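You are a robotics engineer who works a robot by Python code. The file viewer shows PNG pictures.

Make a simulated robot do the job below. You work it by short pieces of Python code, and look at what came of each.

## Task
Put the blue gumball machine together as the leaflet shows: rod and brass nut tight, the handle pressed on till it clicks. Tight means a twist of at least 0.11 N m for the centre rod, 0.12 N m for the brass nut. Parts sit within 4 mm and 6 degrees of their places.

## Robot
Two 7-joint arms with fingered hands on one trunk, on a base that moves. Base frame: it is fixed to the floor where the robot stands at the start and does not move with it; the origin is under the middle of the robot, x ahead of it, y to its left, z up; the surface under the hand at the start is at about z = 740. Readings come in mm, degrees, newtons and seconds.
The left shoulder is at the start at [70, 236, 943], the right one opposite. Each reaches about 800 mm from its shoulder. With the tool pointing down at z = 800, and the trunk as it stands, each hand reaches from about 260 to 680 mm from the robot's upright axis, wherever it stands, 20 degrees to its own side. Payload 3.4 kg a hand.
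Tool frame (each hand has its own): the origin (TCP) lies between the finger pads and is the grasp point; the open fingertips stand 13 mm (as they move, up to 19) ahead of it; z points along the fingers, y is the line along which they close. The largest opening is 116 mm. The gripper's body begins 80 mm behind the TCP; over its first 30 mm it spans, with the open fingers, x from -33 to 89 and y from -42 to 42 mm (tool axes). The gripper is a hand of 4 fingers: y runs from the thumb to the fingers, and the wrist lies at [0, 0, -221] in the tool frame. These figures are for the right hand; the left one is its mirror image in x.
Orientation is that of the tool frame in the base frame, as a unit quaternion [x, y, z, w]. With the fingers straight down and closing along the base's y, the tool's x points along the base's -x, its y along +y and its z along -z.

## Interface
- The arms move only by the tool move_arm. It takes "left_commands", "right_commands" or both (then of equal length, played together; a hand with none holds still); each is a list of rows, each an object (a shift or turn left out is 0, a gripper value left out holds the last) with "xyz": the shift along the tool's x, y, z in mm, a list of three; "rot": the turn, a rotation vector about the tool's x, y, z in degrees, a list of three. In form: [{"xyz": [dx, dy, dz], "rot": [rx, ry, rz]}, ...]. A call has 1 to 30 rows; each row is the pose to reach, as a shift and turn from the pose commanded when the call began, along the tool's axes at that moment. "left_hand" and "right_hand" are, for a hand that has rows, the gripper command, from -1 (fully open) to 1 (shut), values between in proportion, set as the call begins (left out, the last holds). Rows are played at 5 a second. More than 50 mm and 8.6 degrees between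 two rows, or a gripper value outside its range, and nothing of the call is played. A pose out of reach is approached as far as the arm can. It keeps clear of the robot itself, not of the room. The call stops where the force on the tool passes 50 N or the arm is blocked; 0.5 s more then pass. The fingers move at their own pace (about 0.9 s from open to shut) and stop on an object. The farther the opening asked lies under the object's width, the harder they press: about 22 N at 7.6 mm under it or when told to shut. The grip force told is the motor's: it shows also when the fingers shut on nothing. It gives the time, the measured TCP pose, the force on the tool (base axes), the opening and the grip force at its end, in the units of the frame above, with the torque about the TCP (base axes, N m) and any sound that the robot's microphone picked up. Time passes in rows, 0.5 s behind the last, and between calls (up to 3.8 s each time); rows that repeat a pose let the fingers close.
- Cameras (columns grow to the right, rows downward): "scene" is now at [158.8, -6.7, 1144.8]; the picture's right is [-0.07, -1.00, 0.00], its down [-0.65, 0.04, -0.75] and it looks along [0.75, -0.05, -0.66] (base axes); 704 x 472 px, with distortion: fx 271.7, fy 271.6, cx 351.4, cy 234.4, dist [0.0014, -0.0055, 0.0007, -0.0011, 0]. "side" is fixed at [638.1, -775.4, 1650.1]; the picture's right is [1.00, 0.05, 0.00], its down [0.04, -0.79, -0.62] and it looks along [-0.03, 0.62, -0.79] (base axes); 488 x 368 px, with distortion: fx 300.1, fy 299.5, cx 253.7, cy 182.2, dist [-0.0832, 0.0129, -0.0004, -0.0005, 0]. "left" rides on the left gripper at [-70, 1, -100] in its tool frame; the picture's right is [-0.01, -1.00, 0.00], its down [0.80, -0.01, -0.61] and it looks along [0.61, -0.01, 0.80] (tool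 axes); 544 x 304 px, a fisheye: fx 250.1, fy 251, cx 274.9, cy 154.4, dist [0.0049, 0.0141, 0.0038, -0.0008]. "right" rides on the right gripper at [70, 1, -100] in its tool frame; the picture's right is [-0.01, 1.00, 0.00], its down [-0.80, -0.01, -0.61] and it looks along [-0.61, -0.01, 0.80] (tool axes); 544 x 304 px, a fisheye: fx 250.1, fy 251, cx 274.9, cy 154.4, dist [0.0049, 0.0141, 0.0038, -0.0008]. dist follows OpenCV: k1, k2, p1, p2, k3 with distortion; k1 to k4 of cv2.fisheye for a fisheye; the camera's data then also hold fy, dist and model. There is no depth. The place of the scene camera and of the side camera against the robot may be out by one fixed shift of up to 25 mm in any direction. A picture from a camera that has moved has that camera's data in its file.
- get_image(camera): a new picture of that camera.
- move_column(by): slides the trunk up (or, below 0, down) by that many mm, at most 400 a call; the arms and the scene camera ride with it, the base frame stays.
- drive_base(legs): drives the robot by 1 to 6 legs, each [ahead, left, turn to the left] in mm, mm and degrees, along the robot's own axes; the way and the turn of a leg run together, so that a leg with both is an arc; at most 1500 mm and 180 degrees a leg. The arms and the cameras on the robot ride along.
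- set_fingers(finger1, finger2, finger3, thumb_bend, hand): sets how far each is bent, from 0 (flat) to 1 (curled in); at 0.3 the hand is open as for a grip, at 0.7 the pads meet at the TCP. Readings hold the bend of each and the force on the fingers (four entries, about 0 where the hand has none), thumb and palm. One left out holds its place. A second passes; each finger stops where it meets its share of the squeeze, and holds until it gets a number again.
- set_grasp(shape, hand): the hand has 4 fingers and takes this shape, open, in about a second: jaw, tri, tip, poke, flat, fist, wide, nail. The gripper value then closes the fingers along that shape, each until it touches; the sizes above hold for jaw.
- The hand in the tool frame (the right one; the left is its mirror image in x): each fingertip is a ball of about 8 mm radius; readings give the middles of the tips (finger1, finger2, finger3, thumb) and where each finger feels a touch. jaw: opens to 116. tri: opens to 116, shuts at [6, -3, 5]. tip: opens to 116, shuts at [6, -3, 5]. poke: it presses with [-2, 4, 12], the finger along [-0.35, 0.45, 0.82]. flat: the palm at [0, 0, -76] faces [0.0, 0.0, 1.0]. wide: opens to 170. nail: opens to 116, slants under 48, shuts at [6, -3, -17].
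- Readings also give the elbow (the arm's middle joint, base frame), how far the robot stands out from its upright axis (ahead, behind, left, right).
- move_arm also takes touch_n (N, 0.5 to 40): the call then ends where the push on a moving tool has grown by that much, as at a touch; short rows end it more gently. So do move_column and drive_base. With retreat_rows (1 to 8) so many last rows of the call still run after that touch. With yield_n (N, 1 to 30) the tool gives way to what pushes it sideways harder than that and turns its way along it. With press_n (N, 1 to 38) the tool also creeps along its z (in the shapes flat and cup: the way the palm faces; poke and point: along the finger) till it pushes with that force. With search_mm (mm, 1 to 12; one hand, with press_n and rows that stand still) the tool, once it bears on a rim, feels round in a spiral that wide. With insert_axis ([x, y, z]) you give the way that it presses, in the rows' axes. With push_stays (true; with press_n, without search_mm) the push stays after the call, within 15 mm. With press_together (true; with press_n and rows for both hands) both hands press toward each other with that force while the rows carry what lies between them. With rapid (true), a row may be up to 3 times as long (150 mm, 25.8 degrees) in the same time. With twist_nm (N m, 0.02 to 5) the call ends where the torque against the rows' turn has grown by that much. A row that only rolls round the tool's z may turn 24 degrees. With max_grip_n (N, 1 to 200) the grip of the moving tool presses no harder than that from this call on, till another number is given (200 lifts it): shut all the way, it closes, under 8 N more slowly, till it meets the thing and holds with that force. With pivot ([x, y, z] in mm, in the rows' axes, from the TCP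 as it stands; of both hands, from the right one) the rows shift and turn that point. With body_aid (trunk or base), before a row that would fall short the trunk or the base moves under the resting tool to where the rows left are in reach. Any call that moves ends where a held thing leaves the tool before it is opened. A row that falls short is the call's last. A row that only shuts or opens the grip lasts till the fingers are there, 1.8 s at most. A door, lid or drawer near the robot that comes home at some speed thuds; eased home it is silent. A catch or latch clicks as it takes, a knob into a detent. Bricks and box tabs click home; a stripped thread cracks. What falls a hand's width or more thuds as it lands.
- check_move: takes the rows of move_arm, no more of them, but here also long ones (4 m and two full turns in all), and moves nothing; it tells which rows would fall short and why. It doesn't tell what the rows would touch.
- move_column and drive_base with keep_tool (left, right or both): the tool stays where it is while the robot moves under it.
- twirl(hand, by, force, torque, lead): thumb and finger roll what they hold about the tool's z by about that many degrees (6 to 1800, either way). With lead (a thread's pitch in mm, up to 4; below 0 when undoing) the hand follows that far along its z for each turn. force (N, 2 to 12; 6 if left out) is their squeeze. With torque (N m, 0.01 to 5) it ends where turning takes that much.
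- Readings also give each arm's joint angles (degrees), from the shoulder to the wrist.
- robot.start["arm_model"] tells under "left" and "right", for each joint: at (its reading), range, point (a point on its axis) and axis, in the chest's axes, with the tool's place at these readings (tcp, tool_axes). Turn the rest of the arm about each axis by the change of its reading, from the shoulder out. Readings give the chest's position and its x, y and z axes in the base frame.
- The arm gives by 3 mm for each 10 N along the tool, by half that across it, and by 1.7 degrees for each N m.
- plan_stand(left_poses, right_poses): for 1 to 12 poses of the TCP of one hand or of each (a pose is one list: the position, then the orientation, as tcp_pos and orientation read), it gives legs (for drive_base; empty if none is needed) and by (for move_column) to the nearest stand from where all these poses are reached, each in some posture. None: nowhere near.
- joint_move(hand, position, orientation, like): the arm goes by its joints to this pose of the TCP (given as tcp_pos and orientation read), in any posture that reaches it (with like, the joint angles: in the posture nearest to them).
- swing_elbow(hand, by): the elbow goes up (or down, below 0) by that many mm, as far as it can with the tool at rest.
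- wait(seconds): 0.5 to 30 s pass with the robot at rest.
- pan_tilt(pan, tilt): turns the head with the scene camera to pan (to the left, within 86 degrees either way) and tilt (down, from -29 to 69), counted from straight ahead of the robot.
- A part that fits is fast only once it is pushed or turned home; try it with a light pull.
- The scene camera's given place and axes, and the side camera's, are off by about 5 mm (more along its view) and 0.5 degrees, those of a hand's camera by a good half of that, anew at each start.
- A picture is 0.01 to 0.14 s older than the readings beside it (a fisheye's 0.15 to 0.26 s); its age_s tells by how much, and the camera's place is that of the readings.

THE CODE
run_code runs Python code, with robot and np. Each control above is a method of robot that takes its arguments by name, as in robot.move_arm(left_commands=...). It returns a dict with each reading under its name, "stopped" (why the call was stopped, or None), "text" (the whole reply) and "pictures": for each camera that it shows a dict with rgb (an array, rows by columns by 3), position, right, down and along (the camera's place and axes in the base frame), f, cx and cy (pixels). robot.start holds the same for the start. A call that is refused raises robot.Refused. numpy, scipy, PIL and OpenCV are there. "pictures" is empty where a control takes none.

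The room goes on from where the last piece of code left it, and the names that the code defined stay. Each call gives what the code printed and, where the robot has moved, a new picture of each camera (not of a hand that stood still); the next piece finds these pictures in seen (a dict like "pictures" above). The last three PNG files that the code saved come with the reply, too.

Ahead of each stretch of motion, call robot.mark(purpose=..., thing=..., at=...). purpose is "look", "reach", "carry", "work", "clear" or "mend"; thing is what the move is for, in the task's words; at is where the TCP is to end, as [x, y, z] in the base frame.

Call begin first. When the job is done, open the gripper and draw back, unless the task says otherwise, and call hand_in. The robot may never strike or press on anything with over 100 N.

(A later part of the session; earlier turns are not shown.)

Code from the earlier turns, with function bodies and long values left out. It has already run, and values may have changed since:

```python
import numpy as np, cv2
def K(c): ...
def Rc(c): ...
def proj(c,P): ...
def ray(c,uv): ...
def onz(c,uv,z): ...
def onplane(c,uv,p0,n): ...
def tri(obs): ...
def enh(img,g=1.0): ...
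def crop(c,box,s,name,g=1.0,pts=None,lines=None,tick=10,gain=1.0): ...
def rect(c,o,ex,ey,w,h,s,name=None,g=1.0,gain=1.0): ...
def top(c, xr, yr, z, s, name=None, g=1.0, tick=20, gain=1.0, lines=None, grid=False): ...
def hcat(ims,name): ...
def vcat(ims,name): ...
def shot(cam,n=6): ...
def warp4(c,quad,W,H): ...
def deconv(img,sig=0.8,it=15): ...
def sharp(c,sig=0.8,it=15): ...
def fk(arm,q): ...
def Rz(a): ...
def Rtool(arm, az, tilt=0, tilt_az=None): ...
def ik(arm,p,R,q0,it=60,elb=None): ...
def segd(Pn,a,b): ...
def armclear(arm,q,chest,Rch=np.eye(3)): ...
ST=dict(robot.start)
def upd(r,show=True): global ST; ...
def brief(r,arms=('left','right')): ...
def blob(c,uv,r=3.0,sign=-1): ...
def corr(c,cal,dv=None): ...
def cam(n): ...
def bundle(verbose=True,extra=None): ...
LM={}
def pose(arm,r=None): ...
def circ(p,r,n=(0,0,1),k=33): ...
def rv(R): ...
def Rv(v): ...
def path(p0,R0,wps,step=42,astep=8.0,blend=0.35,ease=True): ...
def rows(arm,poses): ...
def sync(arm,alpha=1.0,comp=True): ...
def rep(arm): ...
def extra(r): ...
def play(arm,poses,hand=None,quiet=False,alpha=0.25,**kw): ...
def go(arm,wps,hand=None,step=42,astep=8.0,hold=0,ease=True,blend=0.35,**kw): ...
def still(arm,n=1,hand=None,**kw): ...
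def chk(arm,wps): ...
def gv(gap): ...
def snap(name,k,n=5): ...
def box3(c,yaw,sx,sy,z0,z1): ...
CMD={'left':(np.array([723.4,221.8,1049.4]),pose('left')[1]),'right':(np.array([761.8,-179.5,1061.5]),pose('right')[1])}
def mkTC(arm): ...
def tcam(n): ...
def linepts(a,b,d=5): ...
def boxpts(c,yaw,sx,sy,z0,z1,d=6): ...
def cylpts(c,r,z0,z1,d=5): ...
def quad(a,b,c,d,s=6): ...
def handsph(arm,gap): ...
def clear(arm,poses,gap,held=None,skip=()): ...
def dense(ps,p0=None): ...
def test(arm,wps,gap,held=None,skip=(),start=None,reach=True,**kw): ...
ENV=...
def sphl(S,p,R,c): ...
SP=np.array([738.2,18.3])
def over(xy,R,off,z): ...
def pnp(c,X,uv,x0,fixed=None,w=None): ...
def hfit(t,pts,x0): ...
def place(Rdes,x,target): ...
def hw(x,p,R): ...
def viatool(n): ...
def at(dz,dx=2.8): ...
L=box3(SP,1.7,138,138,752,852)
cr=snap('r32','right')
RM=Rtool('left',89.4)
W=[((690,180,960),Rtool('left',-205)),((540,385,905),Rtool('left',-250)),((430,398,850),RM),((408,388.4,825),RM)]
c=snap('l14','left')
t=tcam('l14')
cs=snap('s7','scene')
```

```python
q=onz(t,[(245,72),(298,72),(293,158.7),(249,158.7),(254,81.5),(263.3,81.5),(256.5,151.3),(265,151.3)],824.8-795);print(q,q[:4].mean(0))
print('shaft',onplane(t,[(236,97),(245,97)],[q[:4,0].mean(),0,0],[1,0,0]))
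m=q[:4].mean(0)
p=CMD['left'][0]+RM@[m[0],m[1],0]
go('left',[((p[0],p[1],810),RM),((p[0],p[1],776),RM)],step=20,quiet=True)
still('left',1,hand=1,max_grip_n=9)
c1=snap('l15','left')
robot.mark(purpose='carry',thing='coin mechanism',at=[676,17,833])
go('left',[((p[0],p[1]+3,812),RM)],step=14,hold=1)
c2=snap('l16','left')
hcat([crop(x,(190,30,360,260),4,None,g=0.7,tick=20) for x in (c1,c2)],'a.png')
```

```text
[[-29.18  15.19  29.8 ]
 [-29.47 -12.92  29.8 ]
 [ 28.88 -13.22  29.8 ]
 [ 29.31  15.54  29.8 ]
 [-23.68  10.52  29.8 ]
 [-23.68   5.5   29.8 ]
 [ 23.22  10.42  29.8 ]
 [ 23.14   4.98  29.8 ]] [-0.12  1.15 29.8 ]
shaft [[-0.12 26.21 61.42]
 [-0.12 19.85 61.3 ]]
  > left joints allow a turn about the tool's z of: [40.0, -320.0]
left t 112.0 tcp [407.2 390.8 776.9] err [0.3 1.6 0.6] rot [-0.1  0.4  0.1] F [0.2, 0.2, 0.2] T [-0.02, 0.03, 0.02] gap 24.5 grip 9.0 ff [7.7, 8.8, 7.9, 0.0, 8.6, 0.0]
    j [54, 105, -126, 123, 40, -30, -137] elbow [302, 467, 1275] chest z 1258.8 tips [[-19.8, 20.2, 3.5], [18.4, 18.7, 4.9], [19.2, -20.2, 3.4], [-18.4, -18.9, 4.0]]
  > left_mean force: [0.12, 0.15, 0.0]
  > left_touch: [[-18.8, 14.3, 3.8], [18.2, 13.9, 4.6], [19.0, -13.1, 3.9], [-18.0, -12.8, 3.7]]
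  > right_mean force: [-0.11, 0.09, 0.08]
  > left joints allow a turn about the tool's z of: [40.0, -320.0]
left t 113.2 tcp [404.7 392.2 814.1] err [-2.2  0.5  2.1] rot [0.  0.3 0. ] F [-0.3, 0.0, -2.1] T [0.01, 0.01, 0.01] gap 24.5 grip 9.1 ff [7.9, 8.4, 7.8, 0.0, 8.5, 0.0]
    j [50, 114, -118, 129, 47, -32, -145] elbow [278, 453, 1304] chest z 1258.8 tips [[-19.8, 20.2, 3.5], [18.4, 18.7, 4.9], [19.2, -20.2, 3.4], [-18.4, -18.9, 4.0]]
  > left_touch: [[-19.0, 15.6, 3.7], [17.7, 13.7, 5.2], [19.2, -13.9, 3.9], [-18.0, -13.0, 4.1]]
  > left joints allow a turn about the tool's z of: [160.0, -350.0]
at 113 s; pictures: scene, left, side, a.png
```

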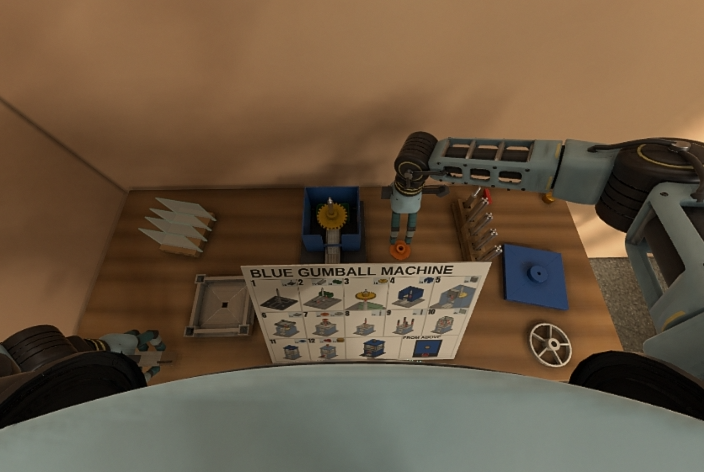

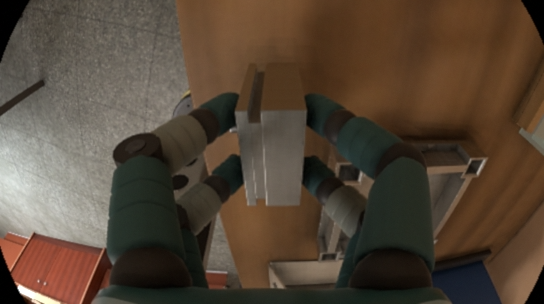

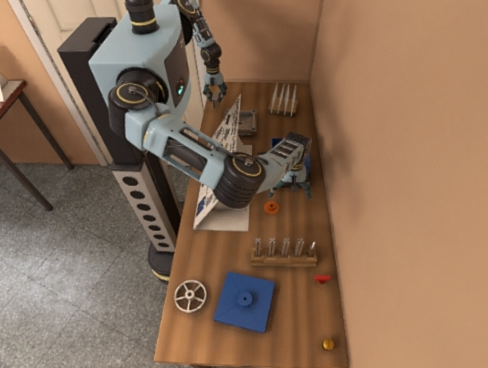

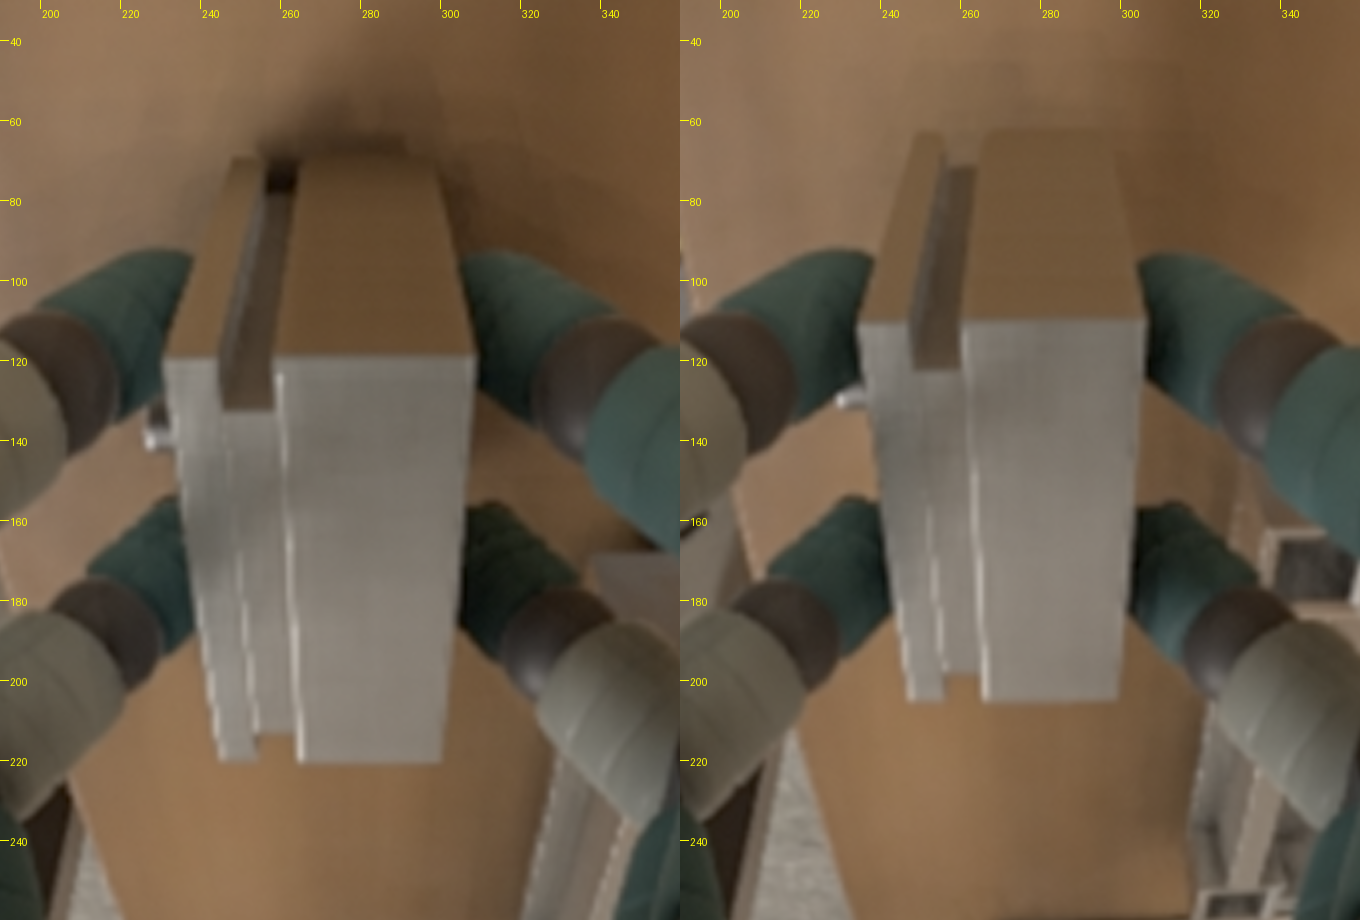

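```python
MW,MD,MH=58.3,28.2,56
def mfit(t,pts,x0,show=True):
    X=[(-MW/2,MD/2,0),(-MW/2,-MD/2,0),(MW/2,-MD/2,0),(MW/2,MD/2,0),(-MW/2,MD/2,MH),(-MW/2,-MD/2,MH)]
    k=[i for i,p in enumerate(pts) if p is not None]
    x,e=pnp(t,[X[i] for i in k],[pts[i] for i in k],x0);print(x,np.abs(e).max().round(1));return x
mfit(tcam('l15'),[(231,119.3),(309,118.5),(300,220.5),(244.5,220),(248.5,69),(299,68.5)],[0,0,-18,0,0,0])
MX=mfit(tcam('l16'),[(234.5,110.3),(306.5,109.5),(299.3,205),(246.8,205),(249,62.5),(298.3,62)],[0,0,-10,0,0,0])
r=robot.wait(seconds=1.0);upd(r,False);rep('left');extra(r)
c3=snap('l17','left')
hcat([crop(x,(190,30,360,260),3,None,g=0.7,tick=20) for x in (c2,c3)],'a.png')
```

```text
[  0.43   0.38 -19.9    0.98  -0.37  -1.25] 0.4
[  1.24   0.21 -10.13   0.83  -2.63  -1.47] 0.5
left t 114.2 tcp [404.7 392.2 813.9] err [-1.7  0.4  1.4] rot [-0.1  0.3  0. ] F [-0.2, -0.4, -1.6] T [0.0, -0.01, 0.01] gap 24.5 grip 9.4 ff [7.9, 8.4, 7.7, 0.0, 8.5, 0.1]
    j [50, 114, -118, 129, 47, -32, -145] elbow [278, 453, 1304] chest z 1258.8 tips [[-19.8, 20.2, 3.5], [18.4, 18.7, 4.9], [19.2, -20.2, 3.4], [-18.4, -18.9, 4.0]]
  > left_mean force: [0.19, 0.09, -2.23]
  > left_touch: [[-17.9, 15.0, 3.7], [18.1, 13.9, 5.0], [19.1, -13.6, 3.8], [-18.0, -12.7, 3.7]]
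  > right_mean force: [-0.04, -0.07, 0.1]
at 114 s; pictures: scene, side, a.png
```

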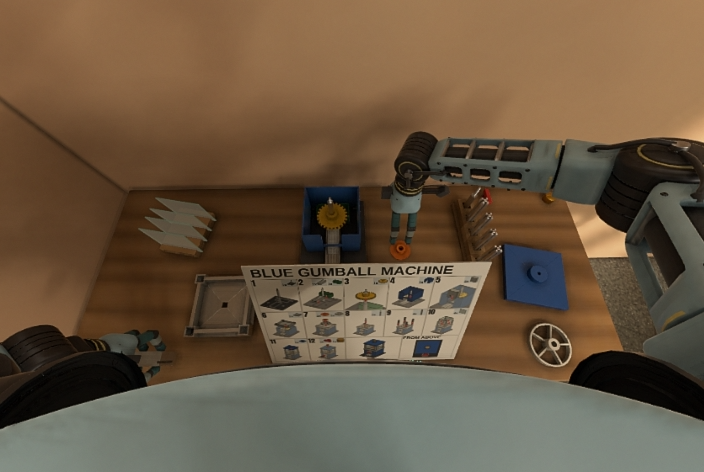

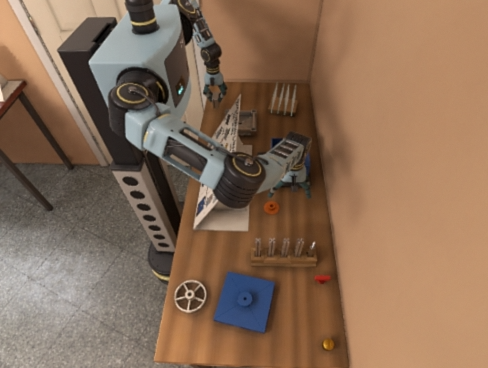

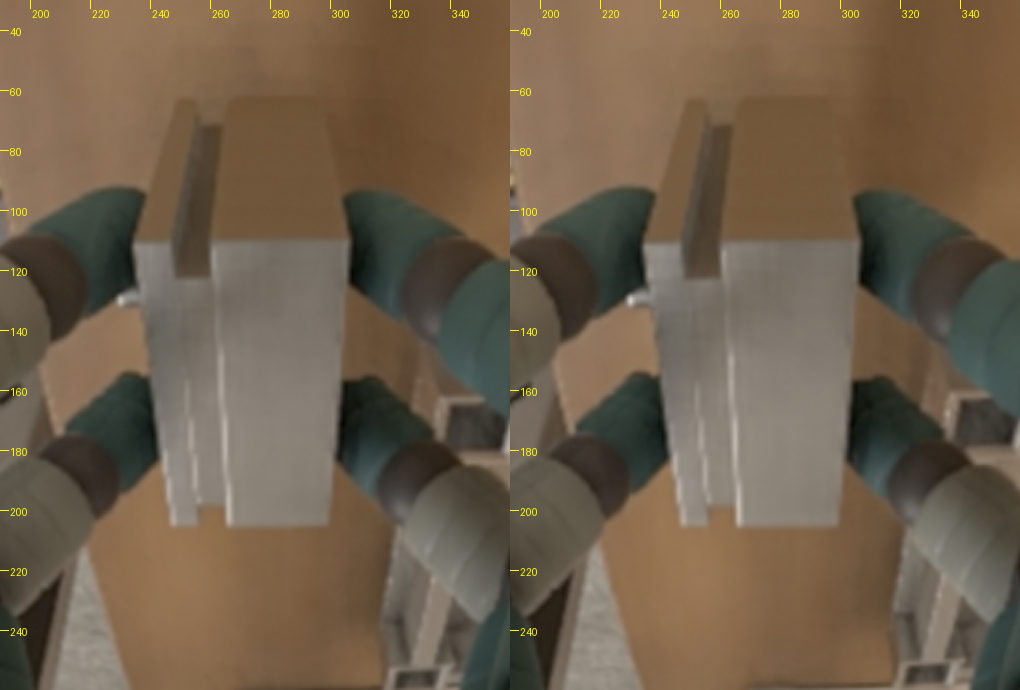

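```python
RMd=Rtool('left',91.7);fw=np.array([*SP,0])+Rz(1.7)@[-67.5+6.8,0,0]
wp=place(RMd,MX,[fw[0],fw[1],852+MH+7]);print(wp[0])
W=[((470,395,850),RM),((620,280,925),RM),((676,90,935),wp[1]),(wp[0]+[0,0,14],wp[1]),wp]
held=boxpts((0,0),0,58,28,-10,46)
test('left',W,25,held,reach=False,step=36)
go('left',W,step=36,hold=2)
c=snap('l18','left');t=tcam('l18');cs=snap('s8','scene')
hcat([crop(c,(190,0,360,260),5,None,g=0.6,tick=10),crop(cs,(300,200,365,265),10,None,g=0.6)],'a.png')
```

```text
[677.59  17.27 904.82]
clearance 37 rows {'spindle': (16, 36, [-19.0, -38.0, -15.0]), 'housing': (6, 36, 'held'), 'deck': (16, 3, 'held')}
shoulder-wrist 282 394
left t 119.0 tcp [676.3  16.7 906.3] err [-1.3 -0.6  1.5] rot [-0.1 -0.2 -0.2] F [-0.1, -0.6, -2.3] T [0.04, 0.0, 0.0] gap 23.7 grip 9.5 ff [7.6, 7.9, 8.1, 0.0, 7.5, 0.0]
    j [66, 31, -87, 108, 68, -85, -103] elbow [578, 314, 1154] chest z 1255.9 tips [[-19.8, 20.2, 3.5], [18.4, 18.7, 4.9], [19.2, -20.2, 3.4], [-18.4, -18.9, 4.0]]
  > left_mean force: [0.09, -0.1, -2.28]
  > left_touch: [[-19.0, 13.6, 4.1], [17.3, 13.6, 5.0], [19.1, -14.4, 3.6], [-17.9, -14.3, 3.2]]
  > right_mean force: [-0.1, 0.1, -0.01]
  > left joints allow a turn about the tool's z of: [70.0, -300.0]
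at 119 s; pictures: scene, left, side, a.png
```

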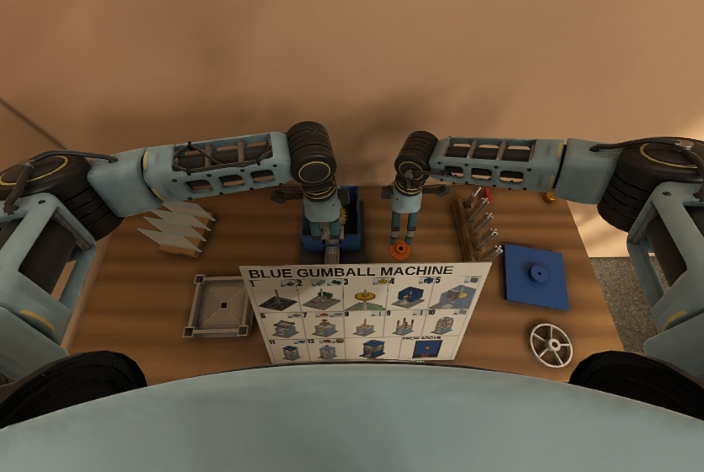

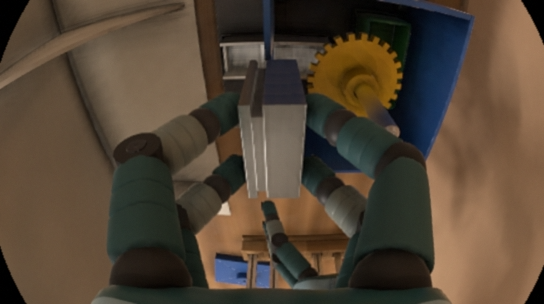

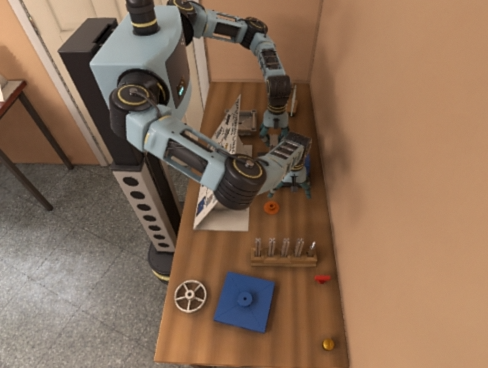

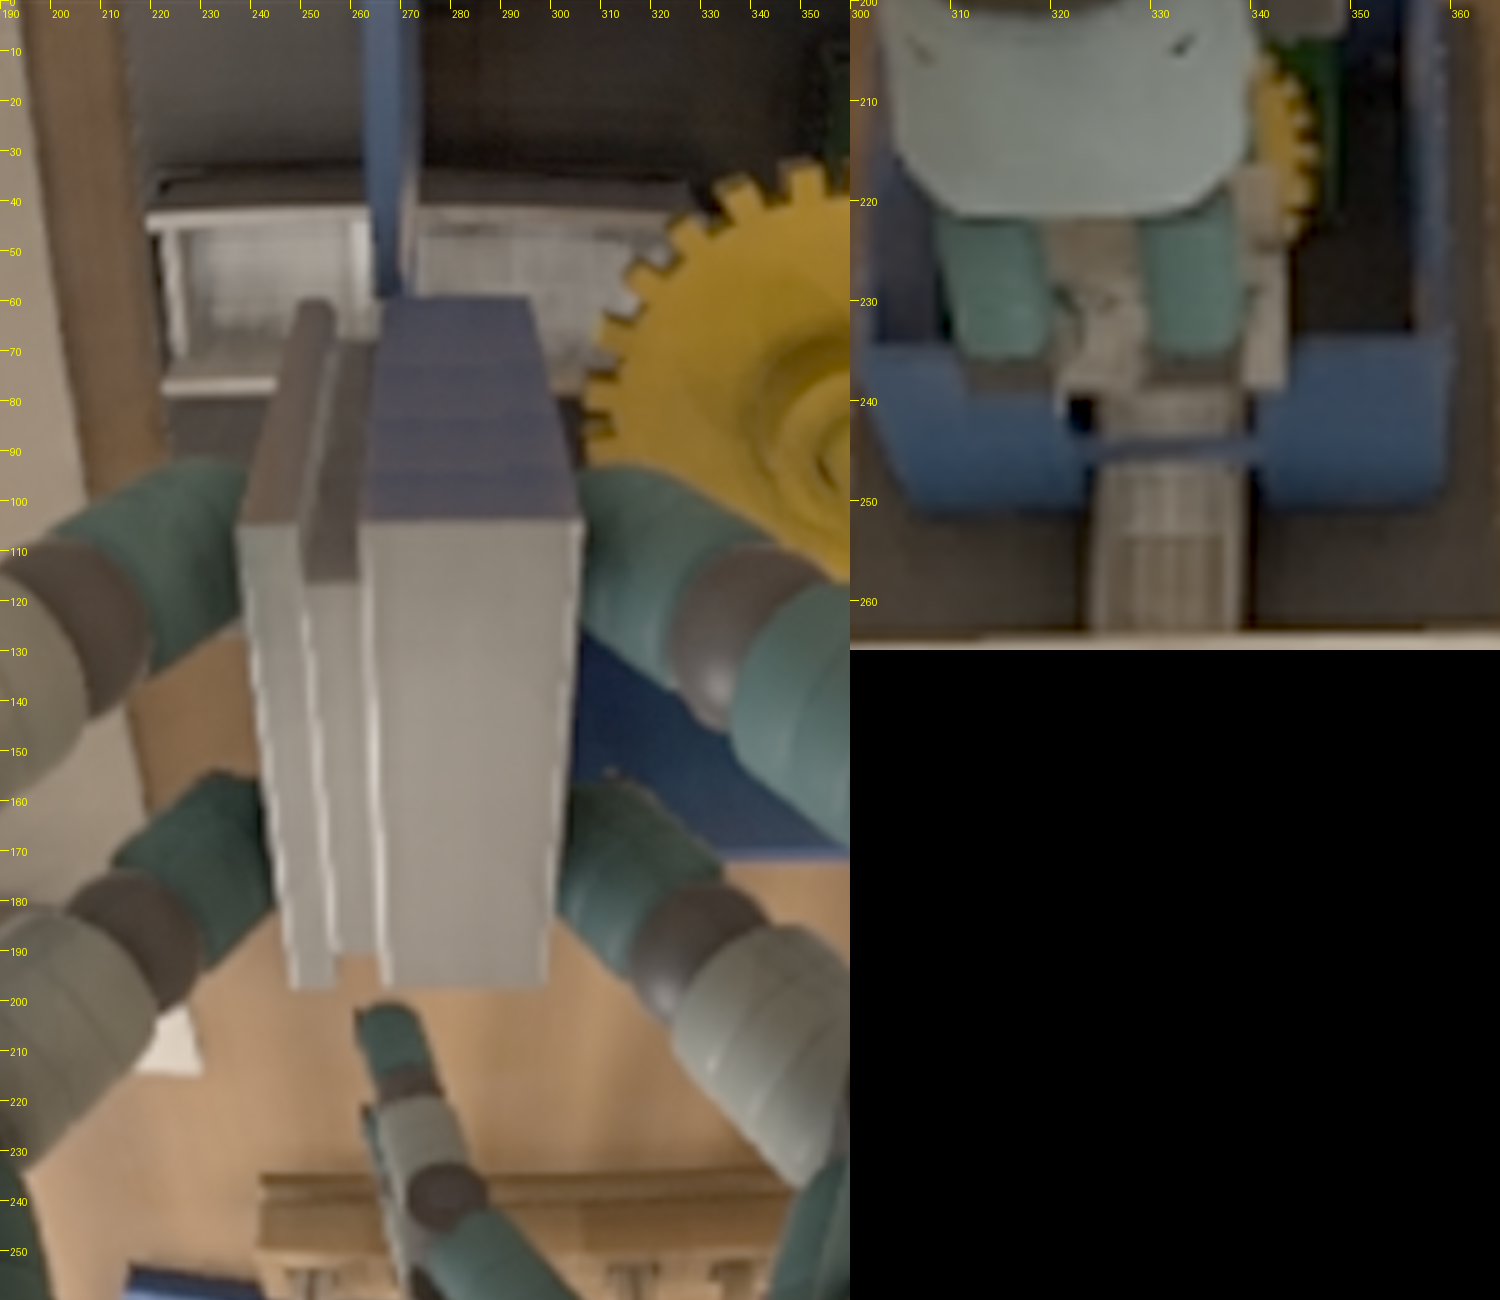

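```python
MX=mfit(t,[(237.7,104.7),(306.7,103.7),(299.2,197.5),(247.7,197.7),(249.5,59.7),(295.7,59)],MX)
p,R=pose('left');cw=viatool('l18')
def mw(X): return (np.array(X,float)@Rv(MX[3:]).T+MX[:3])@R.T+p
print('groove bottom near/far',mw([(-23.4,6.8,MH),(23.4,6.8,MH)]),'tilt',rv(R@Rv(MX[3:])@RMd.T))
print('groove edges',onz(cw,[(256.3,60),(265.7,59.5),(256.5,67.5),(264.5,68)],mw([(-23.4,6.8,MH)])[0,2]))
print('wall top',onz(cw,[(261.5,2),(270.3,2),(263.3,36),(270.5,36),(265,57),(270.5,57)],852))
print('spindle',onz(cw,[(392,133)],909.5),onz(cw,[(357,88)],840.5))
Lm=[mw(l) for l in box3((0,0),0,MW,MD,0,MH)]
hcat([crop(cw,(240,0,300,80),10,None,g=0.45,tick=10),crop(cs,(310,215,355,255),16,None,g=0.6,lines=Lm+[np.array([*SP,0])+np.array([(-69,y,z) for y,z in[(69,852),(24,852),(24,796),(-24,796),(-24,852),(-69,852)]])@Rz(1.7).T])],'a.png')
```

```text
[ 1.3  -0.21 -4.74 -0.47 -2.95 -1.06] 0.5
groove bottom near/far [[668.24  39.08 855.33]
 [669.07  -7.71 855.16]] tilt [ 0.18  1.14 -0.67]
groove edges [[665.19  44.39 855.33]
 [670.83  44.73 855.33]
 [665.21  39.51 855.33]
 [670.08  39.2  855.33]]
wall top [[668.38  79.1  852.  ]
 [673.31  79.1  852.  ]
 [669.31  58.59 852.  ]
 [673.54  58.62 852.  ]
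 [670.25  45.24 852.  ]
 [673.6   45.27 852.  ]]
spindle [[732.77  31.26 909.5 ]] [[735.13  21.67 840.5 ]]
at 119 s; pictures: a.png
```

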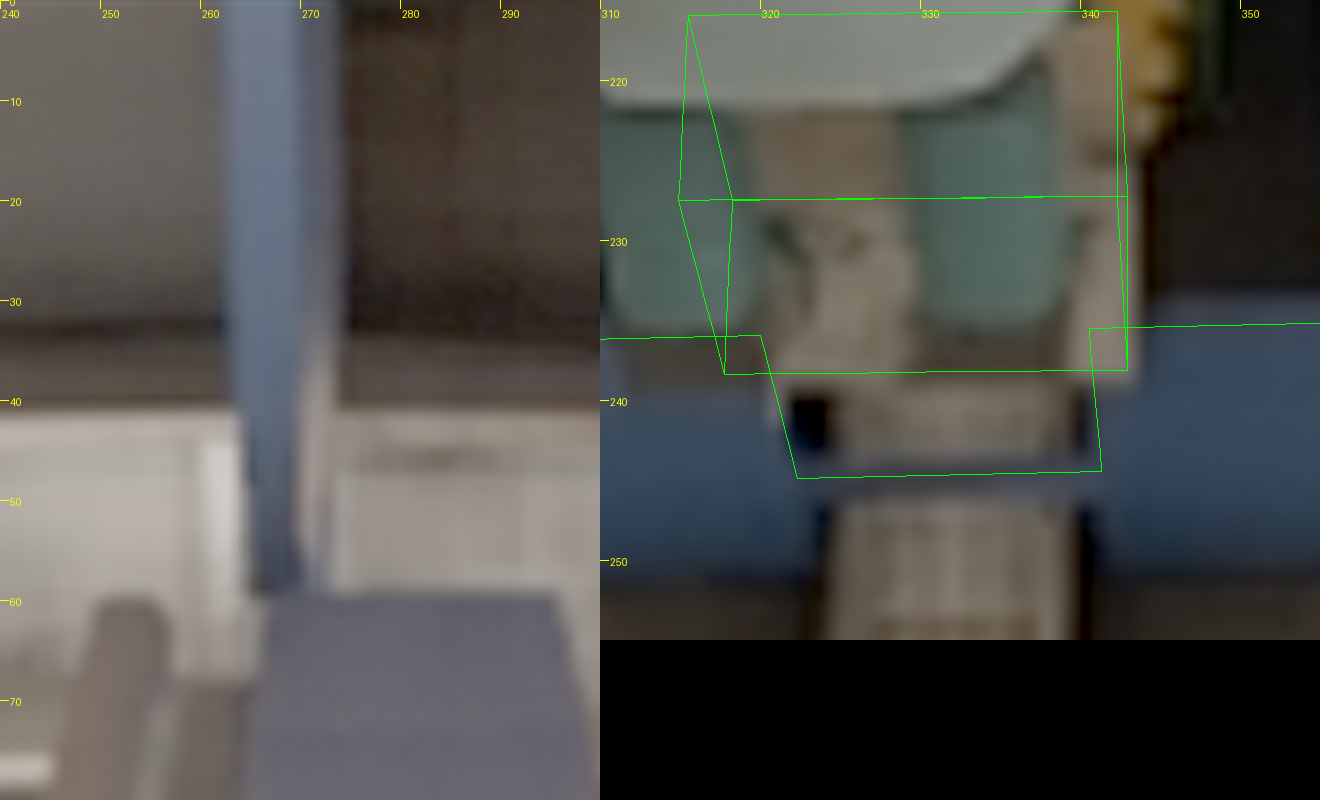

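```python
Lh=box3(SP,1.7,138,138,752,852)[1:2]+[circ([*SP,826],38.6),circ([*SP,840.5],13),circ([*SP,896.5],5.9)]
crop(cw,(290,0,490,190),7,'a.png',g=0.55,tick=10,lines=Lh)
```

```text
at 119 s; pictures: a.png
```

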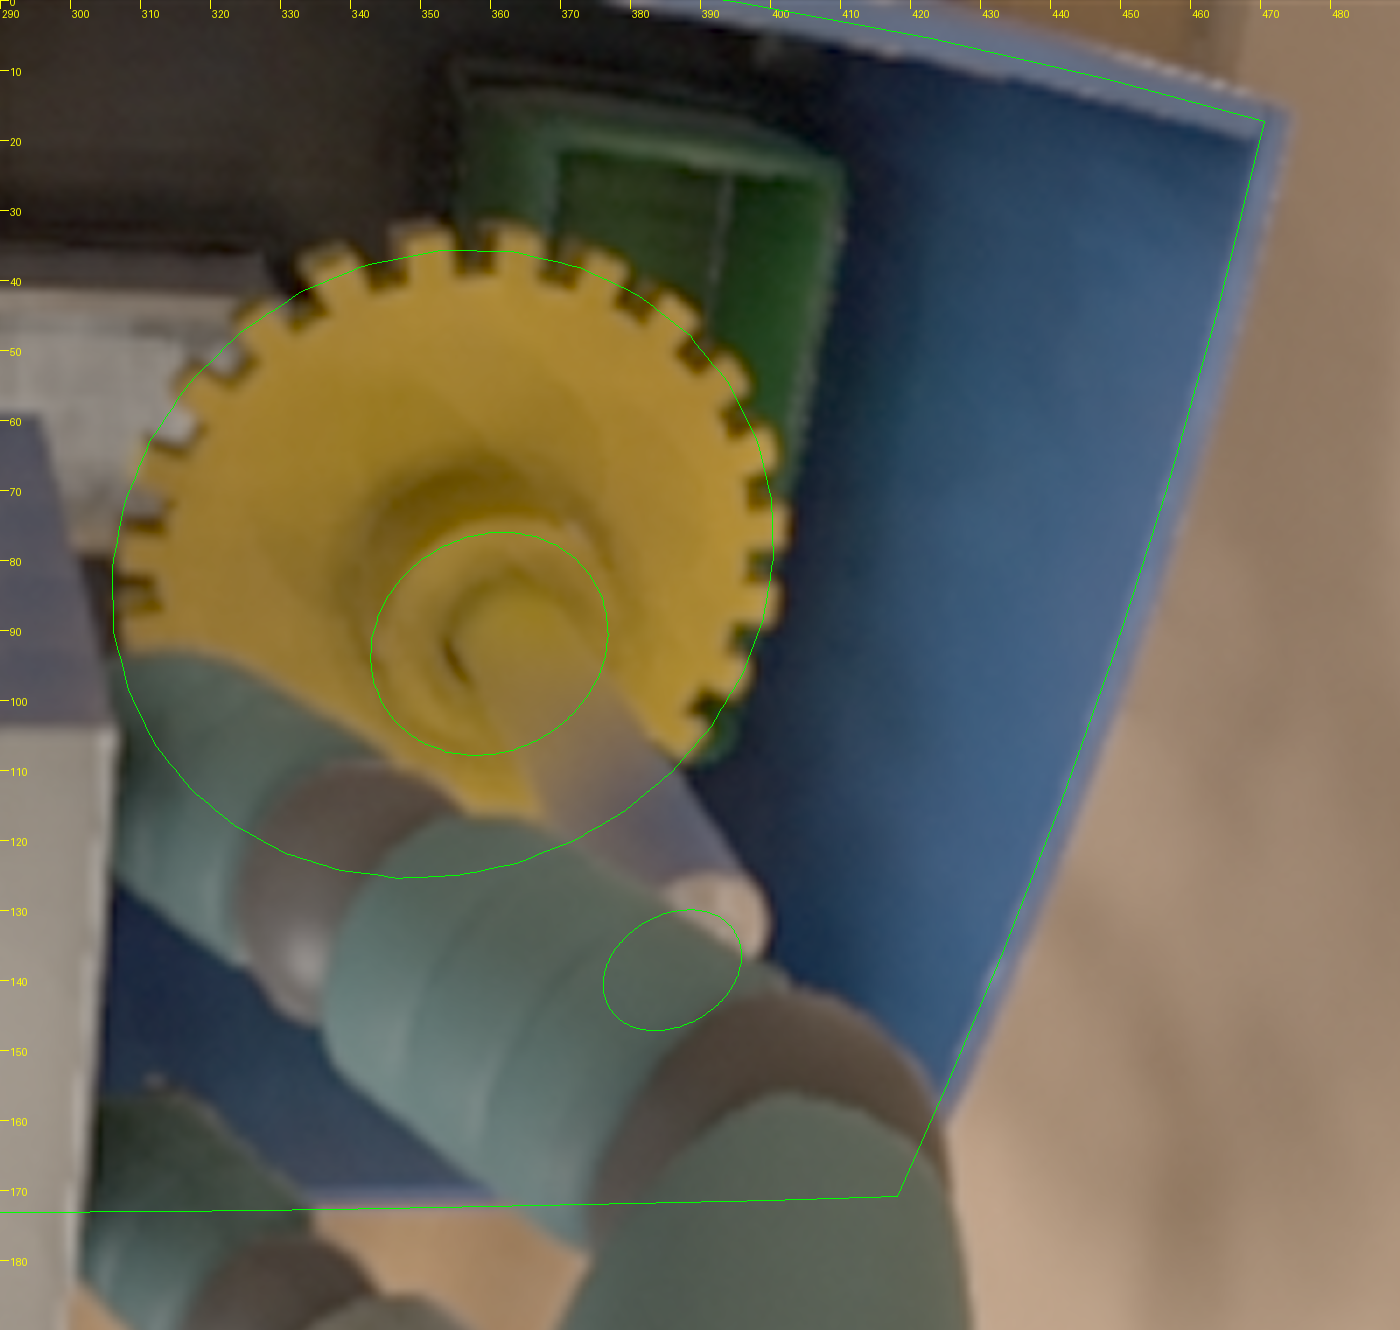

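```python
def adjust(arm,pt_tool,dworld,rot_world=(0,0,0)):
    p0,R0=CMD[arm];pb=p0+R0@np.array(pt_tool,float);Rn=Rv(np.array(rot_world,float))@R0
    return pb+np.array(dworld,float)-Rn@np.array(pt_tool,float),Rn
pt=MX[:3]+Rv(MX[3:])@[0,6.8,MH]
w=adjust('left',pt,[3.4,2.4,0],[-0.15,-1.0,0.5])
play('left',[w,w],quiet=True)
go('left',[(w[0]-[0,0,22],w[1])],step=3.5,ease=False,touch_n=4)
c=snap('l19','left')
crop(c,(220,0,330,210),5,'a.png',g=0.5,tick=10)
```

```text
> left_touch: [[-19.3, 13.9, 3.3], [18.6, 12.9, 4.8], [19.0, -15.2, 3.7], [-18.0, -13.7, 4.1]]
  > left joints allow a turn about the tool's z of: [70.0, -300.0]
left t 121.8 tcp [678.3  19.7 884.5] err [-1.5 -0.   1.2] rot [-0.3  0.2 -0.2] F [0.0, -1.7, -2.1] T [-0.01, 0.05, -0.03] gap 23.6 grip 8.8 ff [7.7, 8.8, 7.8, 0.0, 7.5, 0.0]
    j [64, 32, -89, 106, 66, -82, -104] elbow [576, 318, 1148] chest z 1255.9 tips [[-19.8, 20.2, 3.5], [18.4, 18.7, 4.9], [19.2, -20.2, 3.4], [-19.4, -19.8, 4.9]]
  > left_touch: [[-18.6, 14.2, 4.2], [18.6, 13.0, 5.5], [19.2, -14.9, 4.1], [-17.5, -13.5, 4.1]]
  > left joints allow a turn about the tool's z of: [70.0, -320.0]
at 122 s; pictures: scene, left, side, a.png
```

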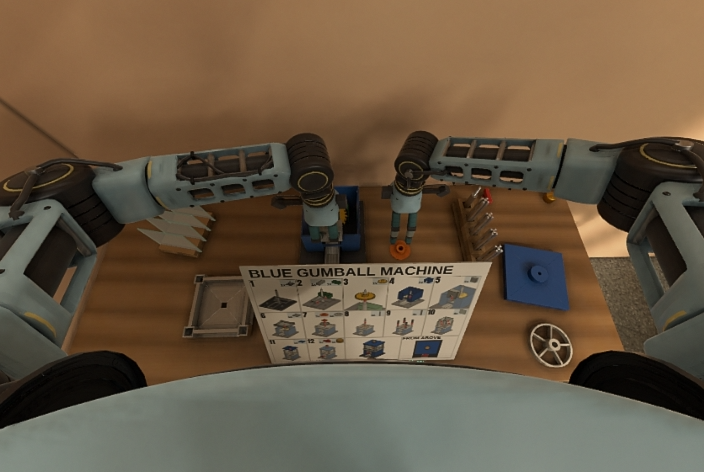

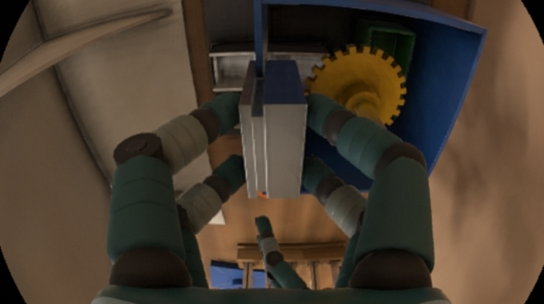

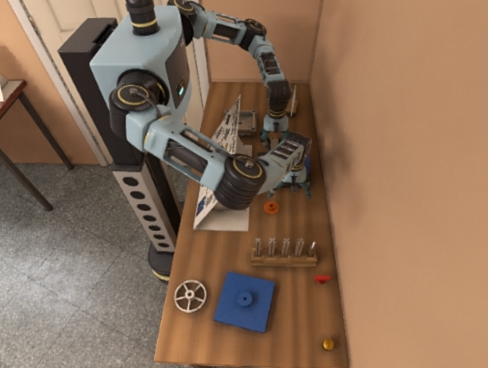

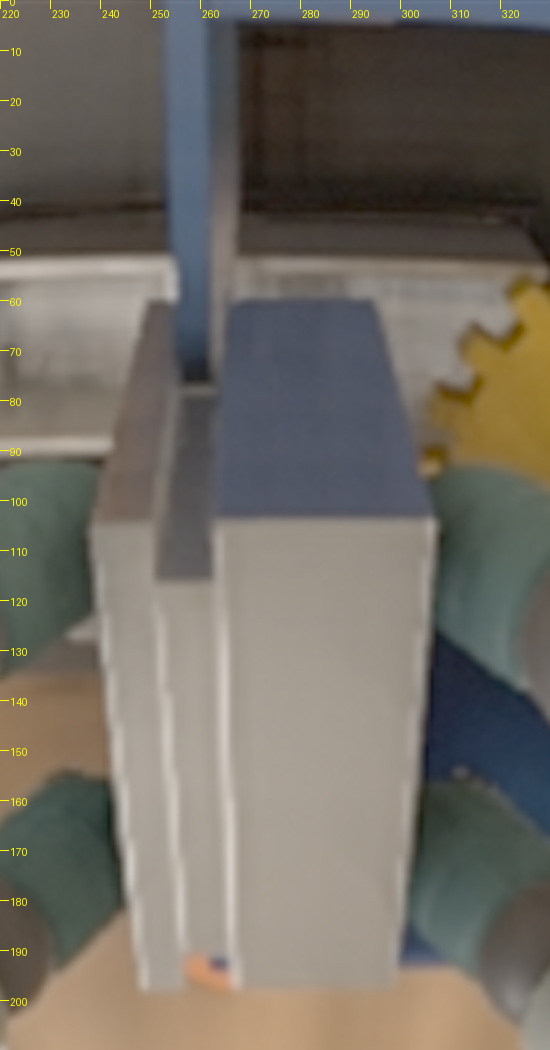

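```python
p,R=CMD['left']
go('left',[(p+[0,-0.4,-43],R)],step=5,ease=False,touch_n=7)
c=snap('l20','left')
crop(c,(220,0,330,260),4,'a.png',g=0.5,tick=10)
```

```text
left t 124.3 tcp [678.5  19.  846.8] err [-0.9 -0.3  6.2] rot [ 0.2 -0.1  0.2] F [-2.0, -0.1, -1.1] T [-0.05, 0.02, -0.08] gap 23.6 grip 8.8 ff [8.3, 9.3, 7.9, 0.0, 7.8, 0.1]
    j [61, 30, -91, 102, 62, -78, -105] elbow [569, 307, 1130] chest z 1256.1 tips [[-19.8, 20.2, 3.5], [18.4, 18.7, 4.9], [19.2, -20.2, 3.4], [-17.5, -18.8, 5.3]]
STOPPED: stopped in row 9 (left hand): the force on the tool changed by as much as was asked; the commanded pose now lies on the row's line, as far along as the tool got
  > left_touch: [[-19.2, 13.7, 3.2], [18.7, 14.3, 4.4], [19.4, -13.7, 4.2], [-18.2, -13.9, 4.3]]
  > left joints allow a turn about the tool's z of: [70.0, -320.0]
at 124 s; pictures: scene, left, side, a.png
```

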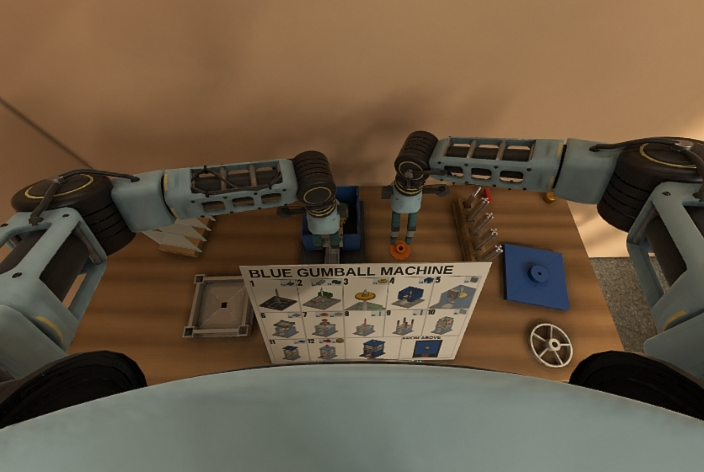

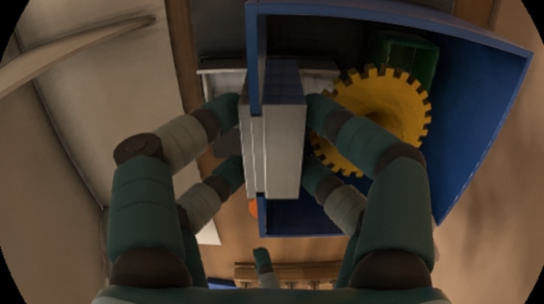

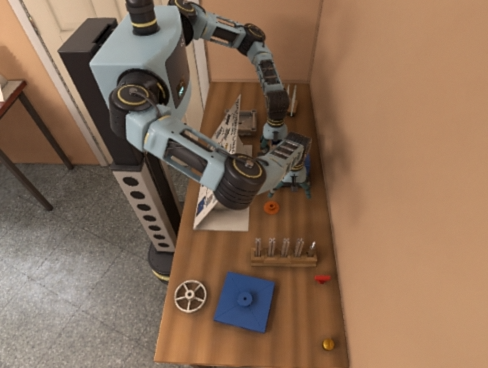

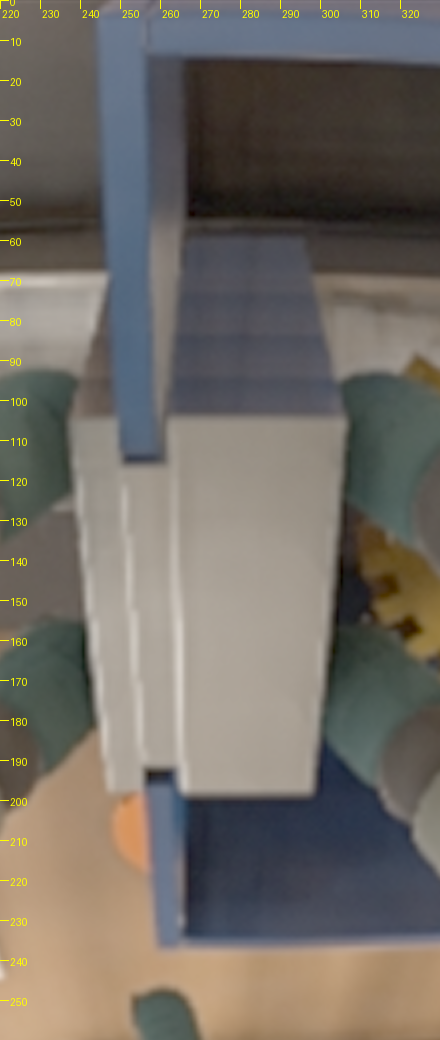

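```python
robot.mark(purpose='clear',thing='coin mechanism',at=[678,19,900])
p,R=CMD['left']
still('left',1,hand=gv(42),quiet=True)
go('left',[(p+[0,0,45],R)],step=30,quiet=True,hold=1)
c0=snap('l21','left')
D=np.array([LM[l] for l in ['dNL','dNR','dFR','dFL']]);dc=D.mean(0);print(D,dc)
RD=Rtool('left',91.8)
robot.mark(purpose='reach',thing='deck',at=[dc[0],dc[1],765])
W=[((680,110,915),RD),((640,270,880),RD),((dc[0],dc[1],815),RD)]
test('left',W+[((dc[0],dc[1],765),RD)],70,reach=False,skip=('deck',))
go('left',W,hand=gv(62),hold=2)
c=snap('l22','left');t=tcam('l22')
crop(c0,(170,0,450,200),4,'a.png',g=0.55,tick=10)
crop(c,(100,0,450,240),4.3,'b.png',g=0.7,tick=10,pts=D)
print(ST['left_bend'])
```

```text
> left_mean force: [-0.83, -0.39, 0.15]
  > right_mean force: [0.02, -0.2, -0.21]
  > left joints allow a turn about the tool's z of: [70.0, -320.0]
  > left joints allow a turn about the tool's z of: [70.0, -310.0]
[[462.58 340.47 772.75]
 [466.9  216.97 772.4 ]
 [591.26 220.79 772.05]
 [586.45 344.66 772.78]] [526.8  280.72 772.49]
clearance 25 rows {'spindle': (-7, 2, [19.0, -53.0, -15.0]), 'housing': (37, 3, [-19.0, -43.0, 5.0])}
shoulder-wrist 298 383
left t 129.1 tcp [527.2 282.8 814.3] err [ 0.4  2.1 -0.7] rot [-0.1 -0.1 -0. ] F [1.1, 0.6, -0.6] T [0.01, -0.02, -0.01] gap 61.3 grip 0.2 ff [0.1, 0.0, 0.0, 0.0, 0.0, 0.1]
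    j [44, 88, -96, 131, 49, -55, -122] elbow [375, 468, 1226] chest z 1255.7 tips [[-19.2, 39.4, 4.1], [19.4, 38.9, 3.0], [19.2, -38.9, 4.2], [-17.7, -38.4, 4.7]]
  > left_mean force: [0.06, 0.29, -0.12]
  > right_mean force: [-0.3, -0.07, -0.27]
  > left joints allow a turn about the tool's z of: [50.0, -290.0]
[0.49, 0.49, 0.49, 0.49]
at 129 s; pictures: scene, left, side, a.png, b.png
```

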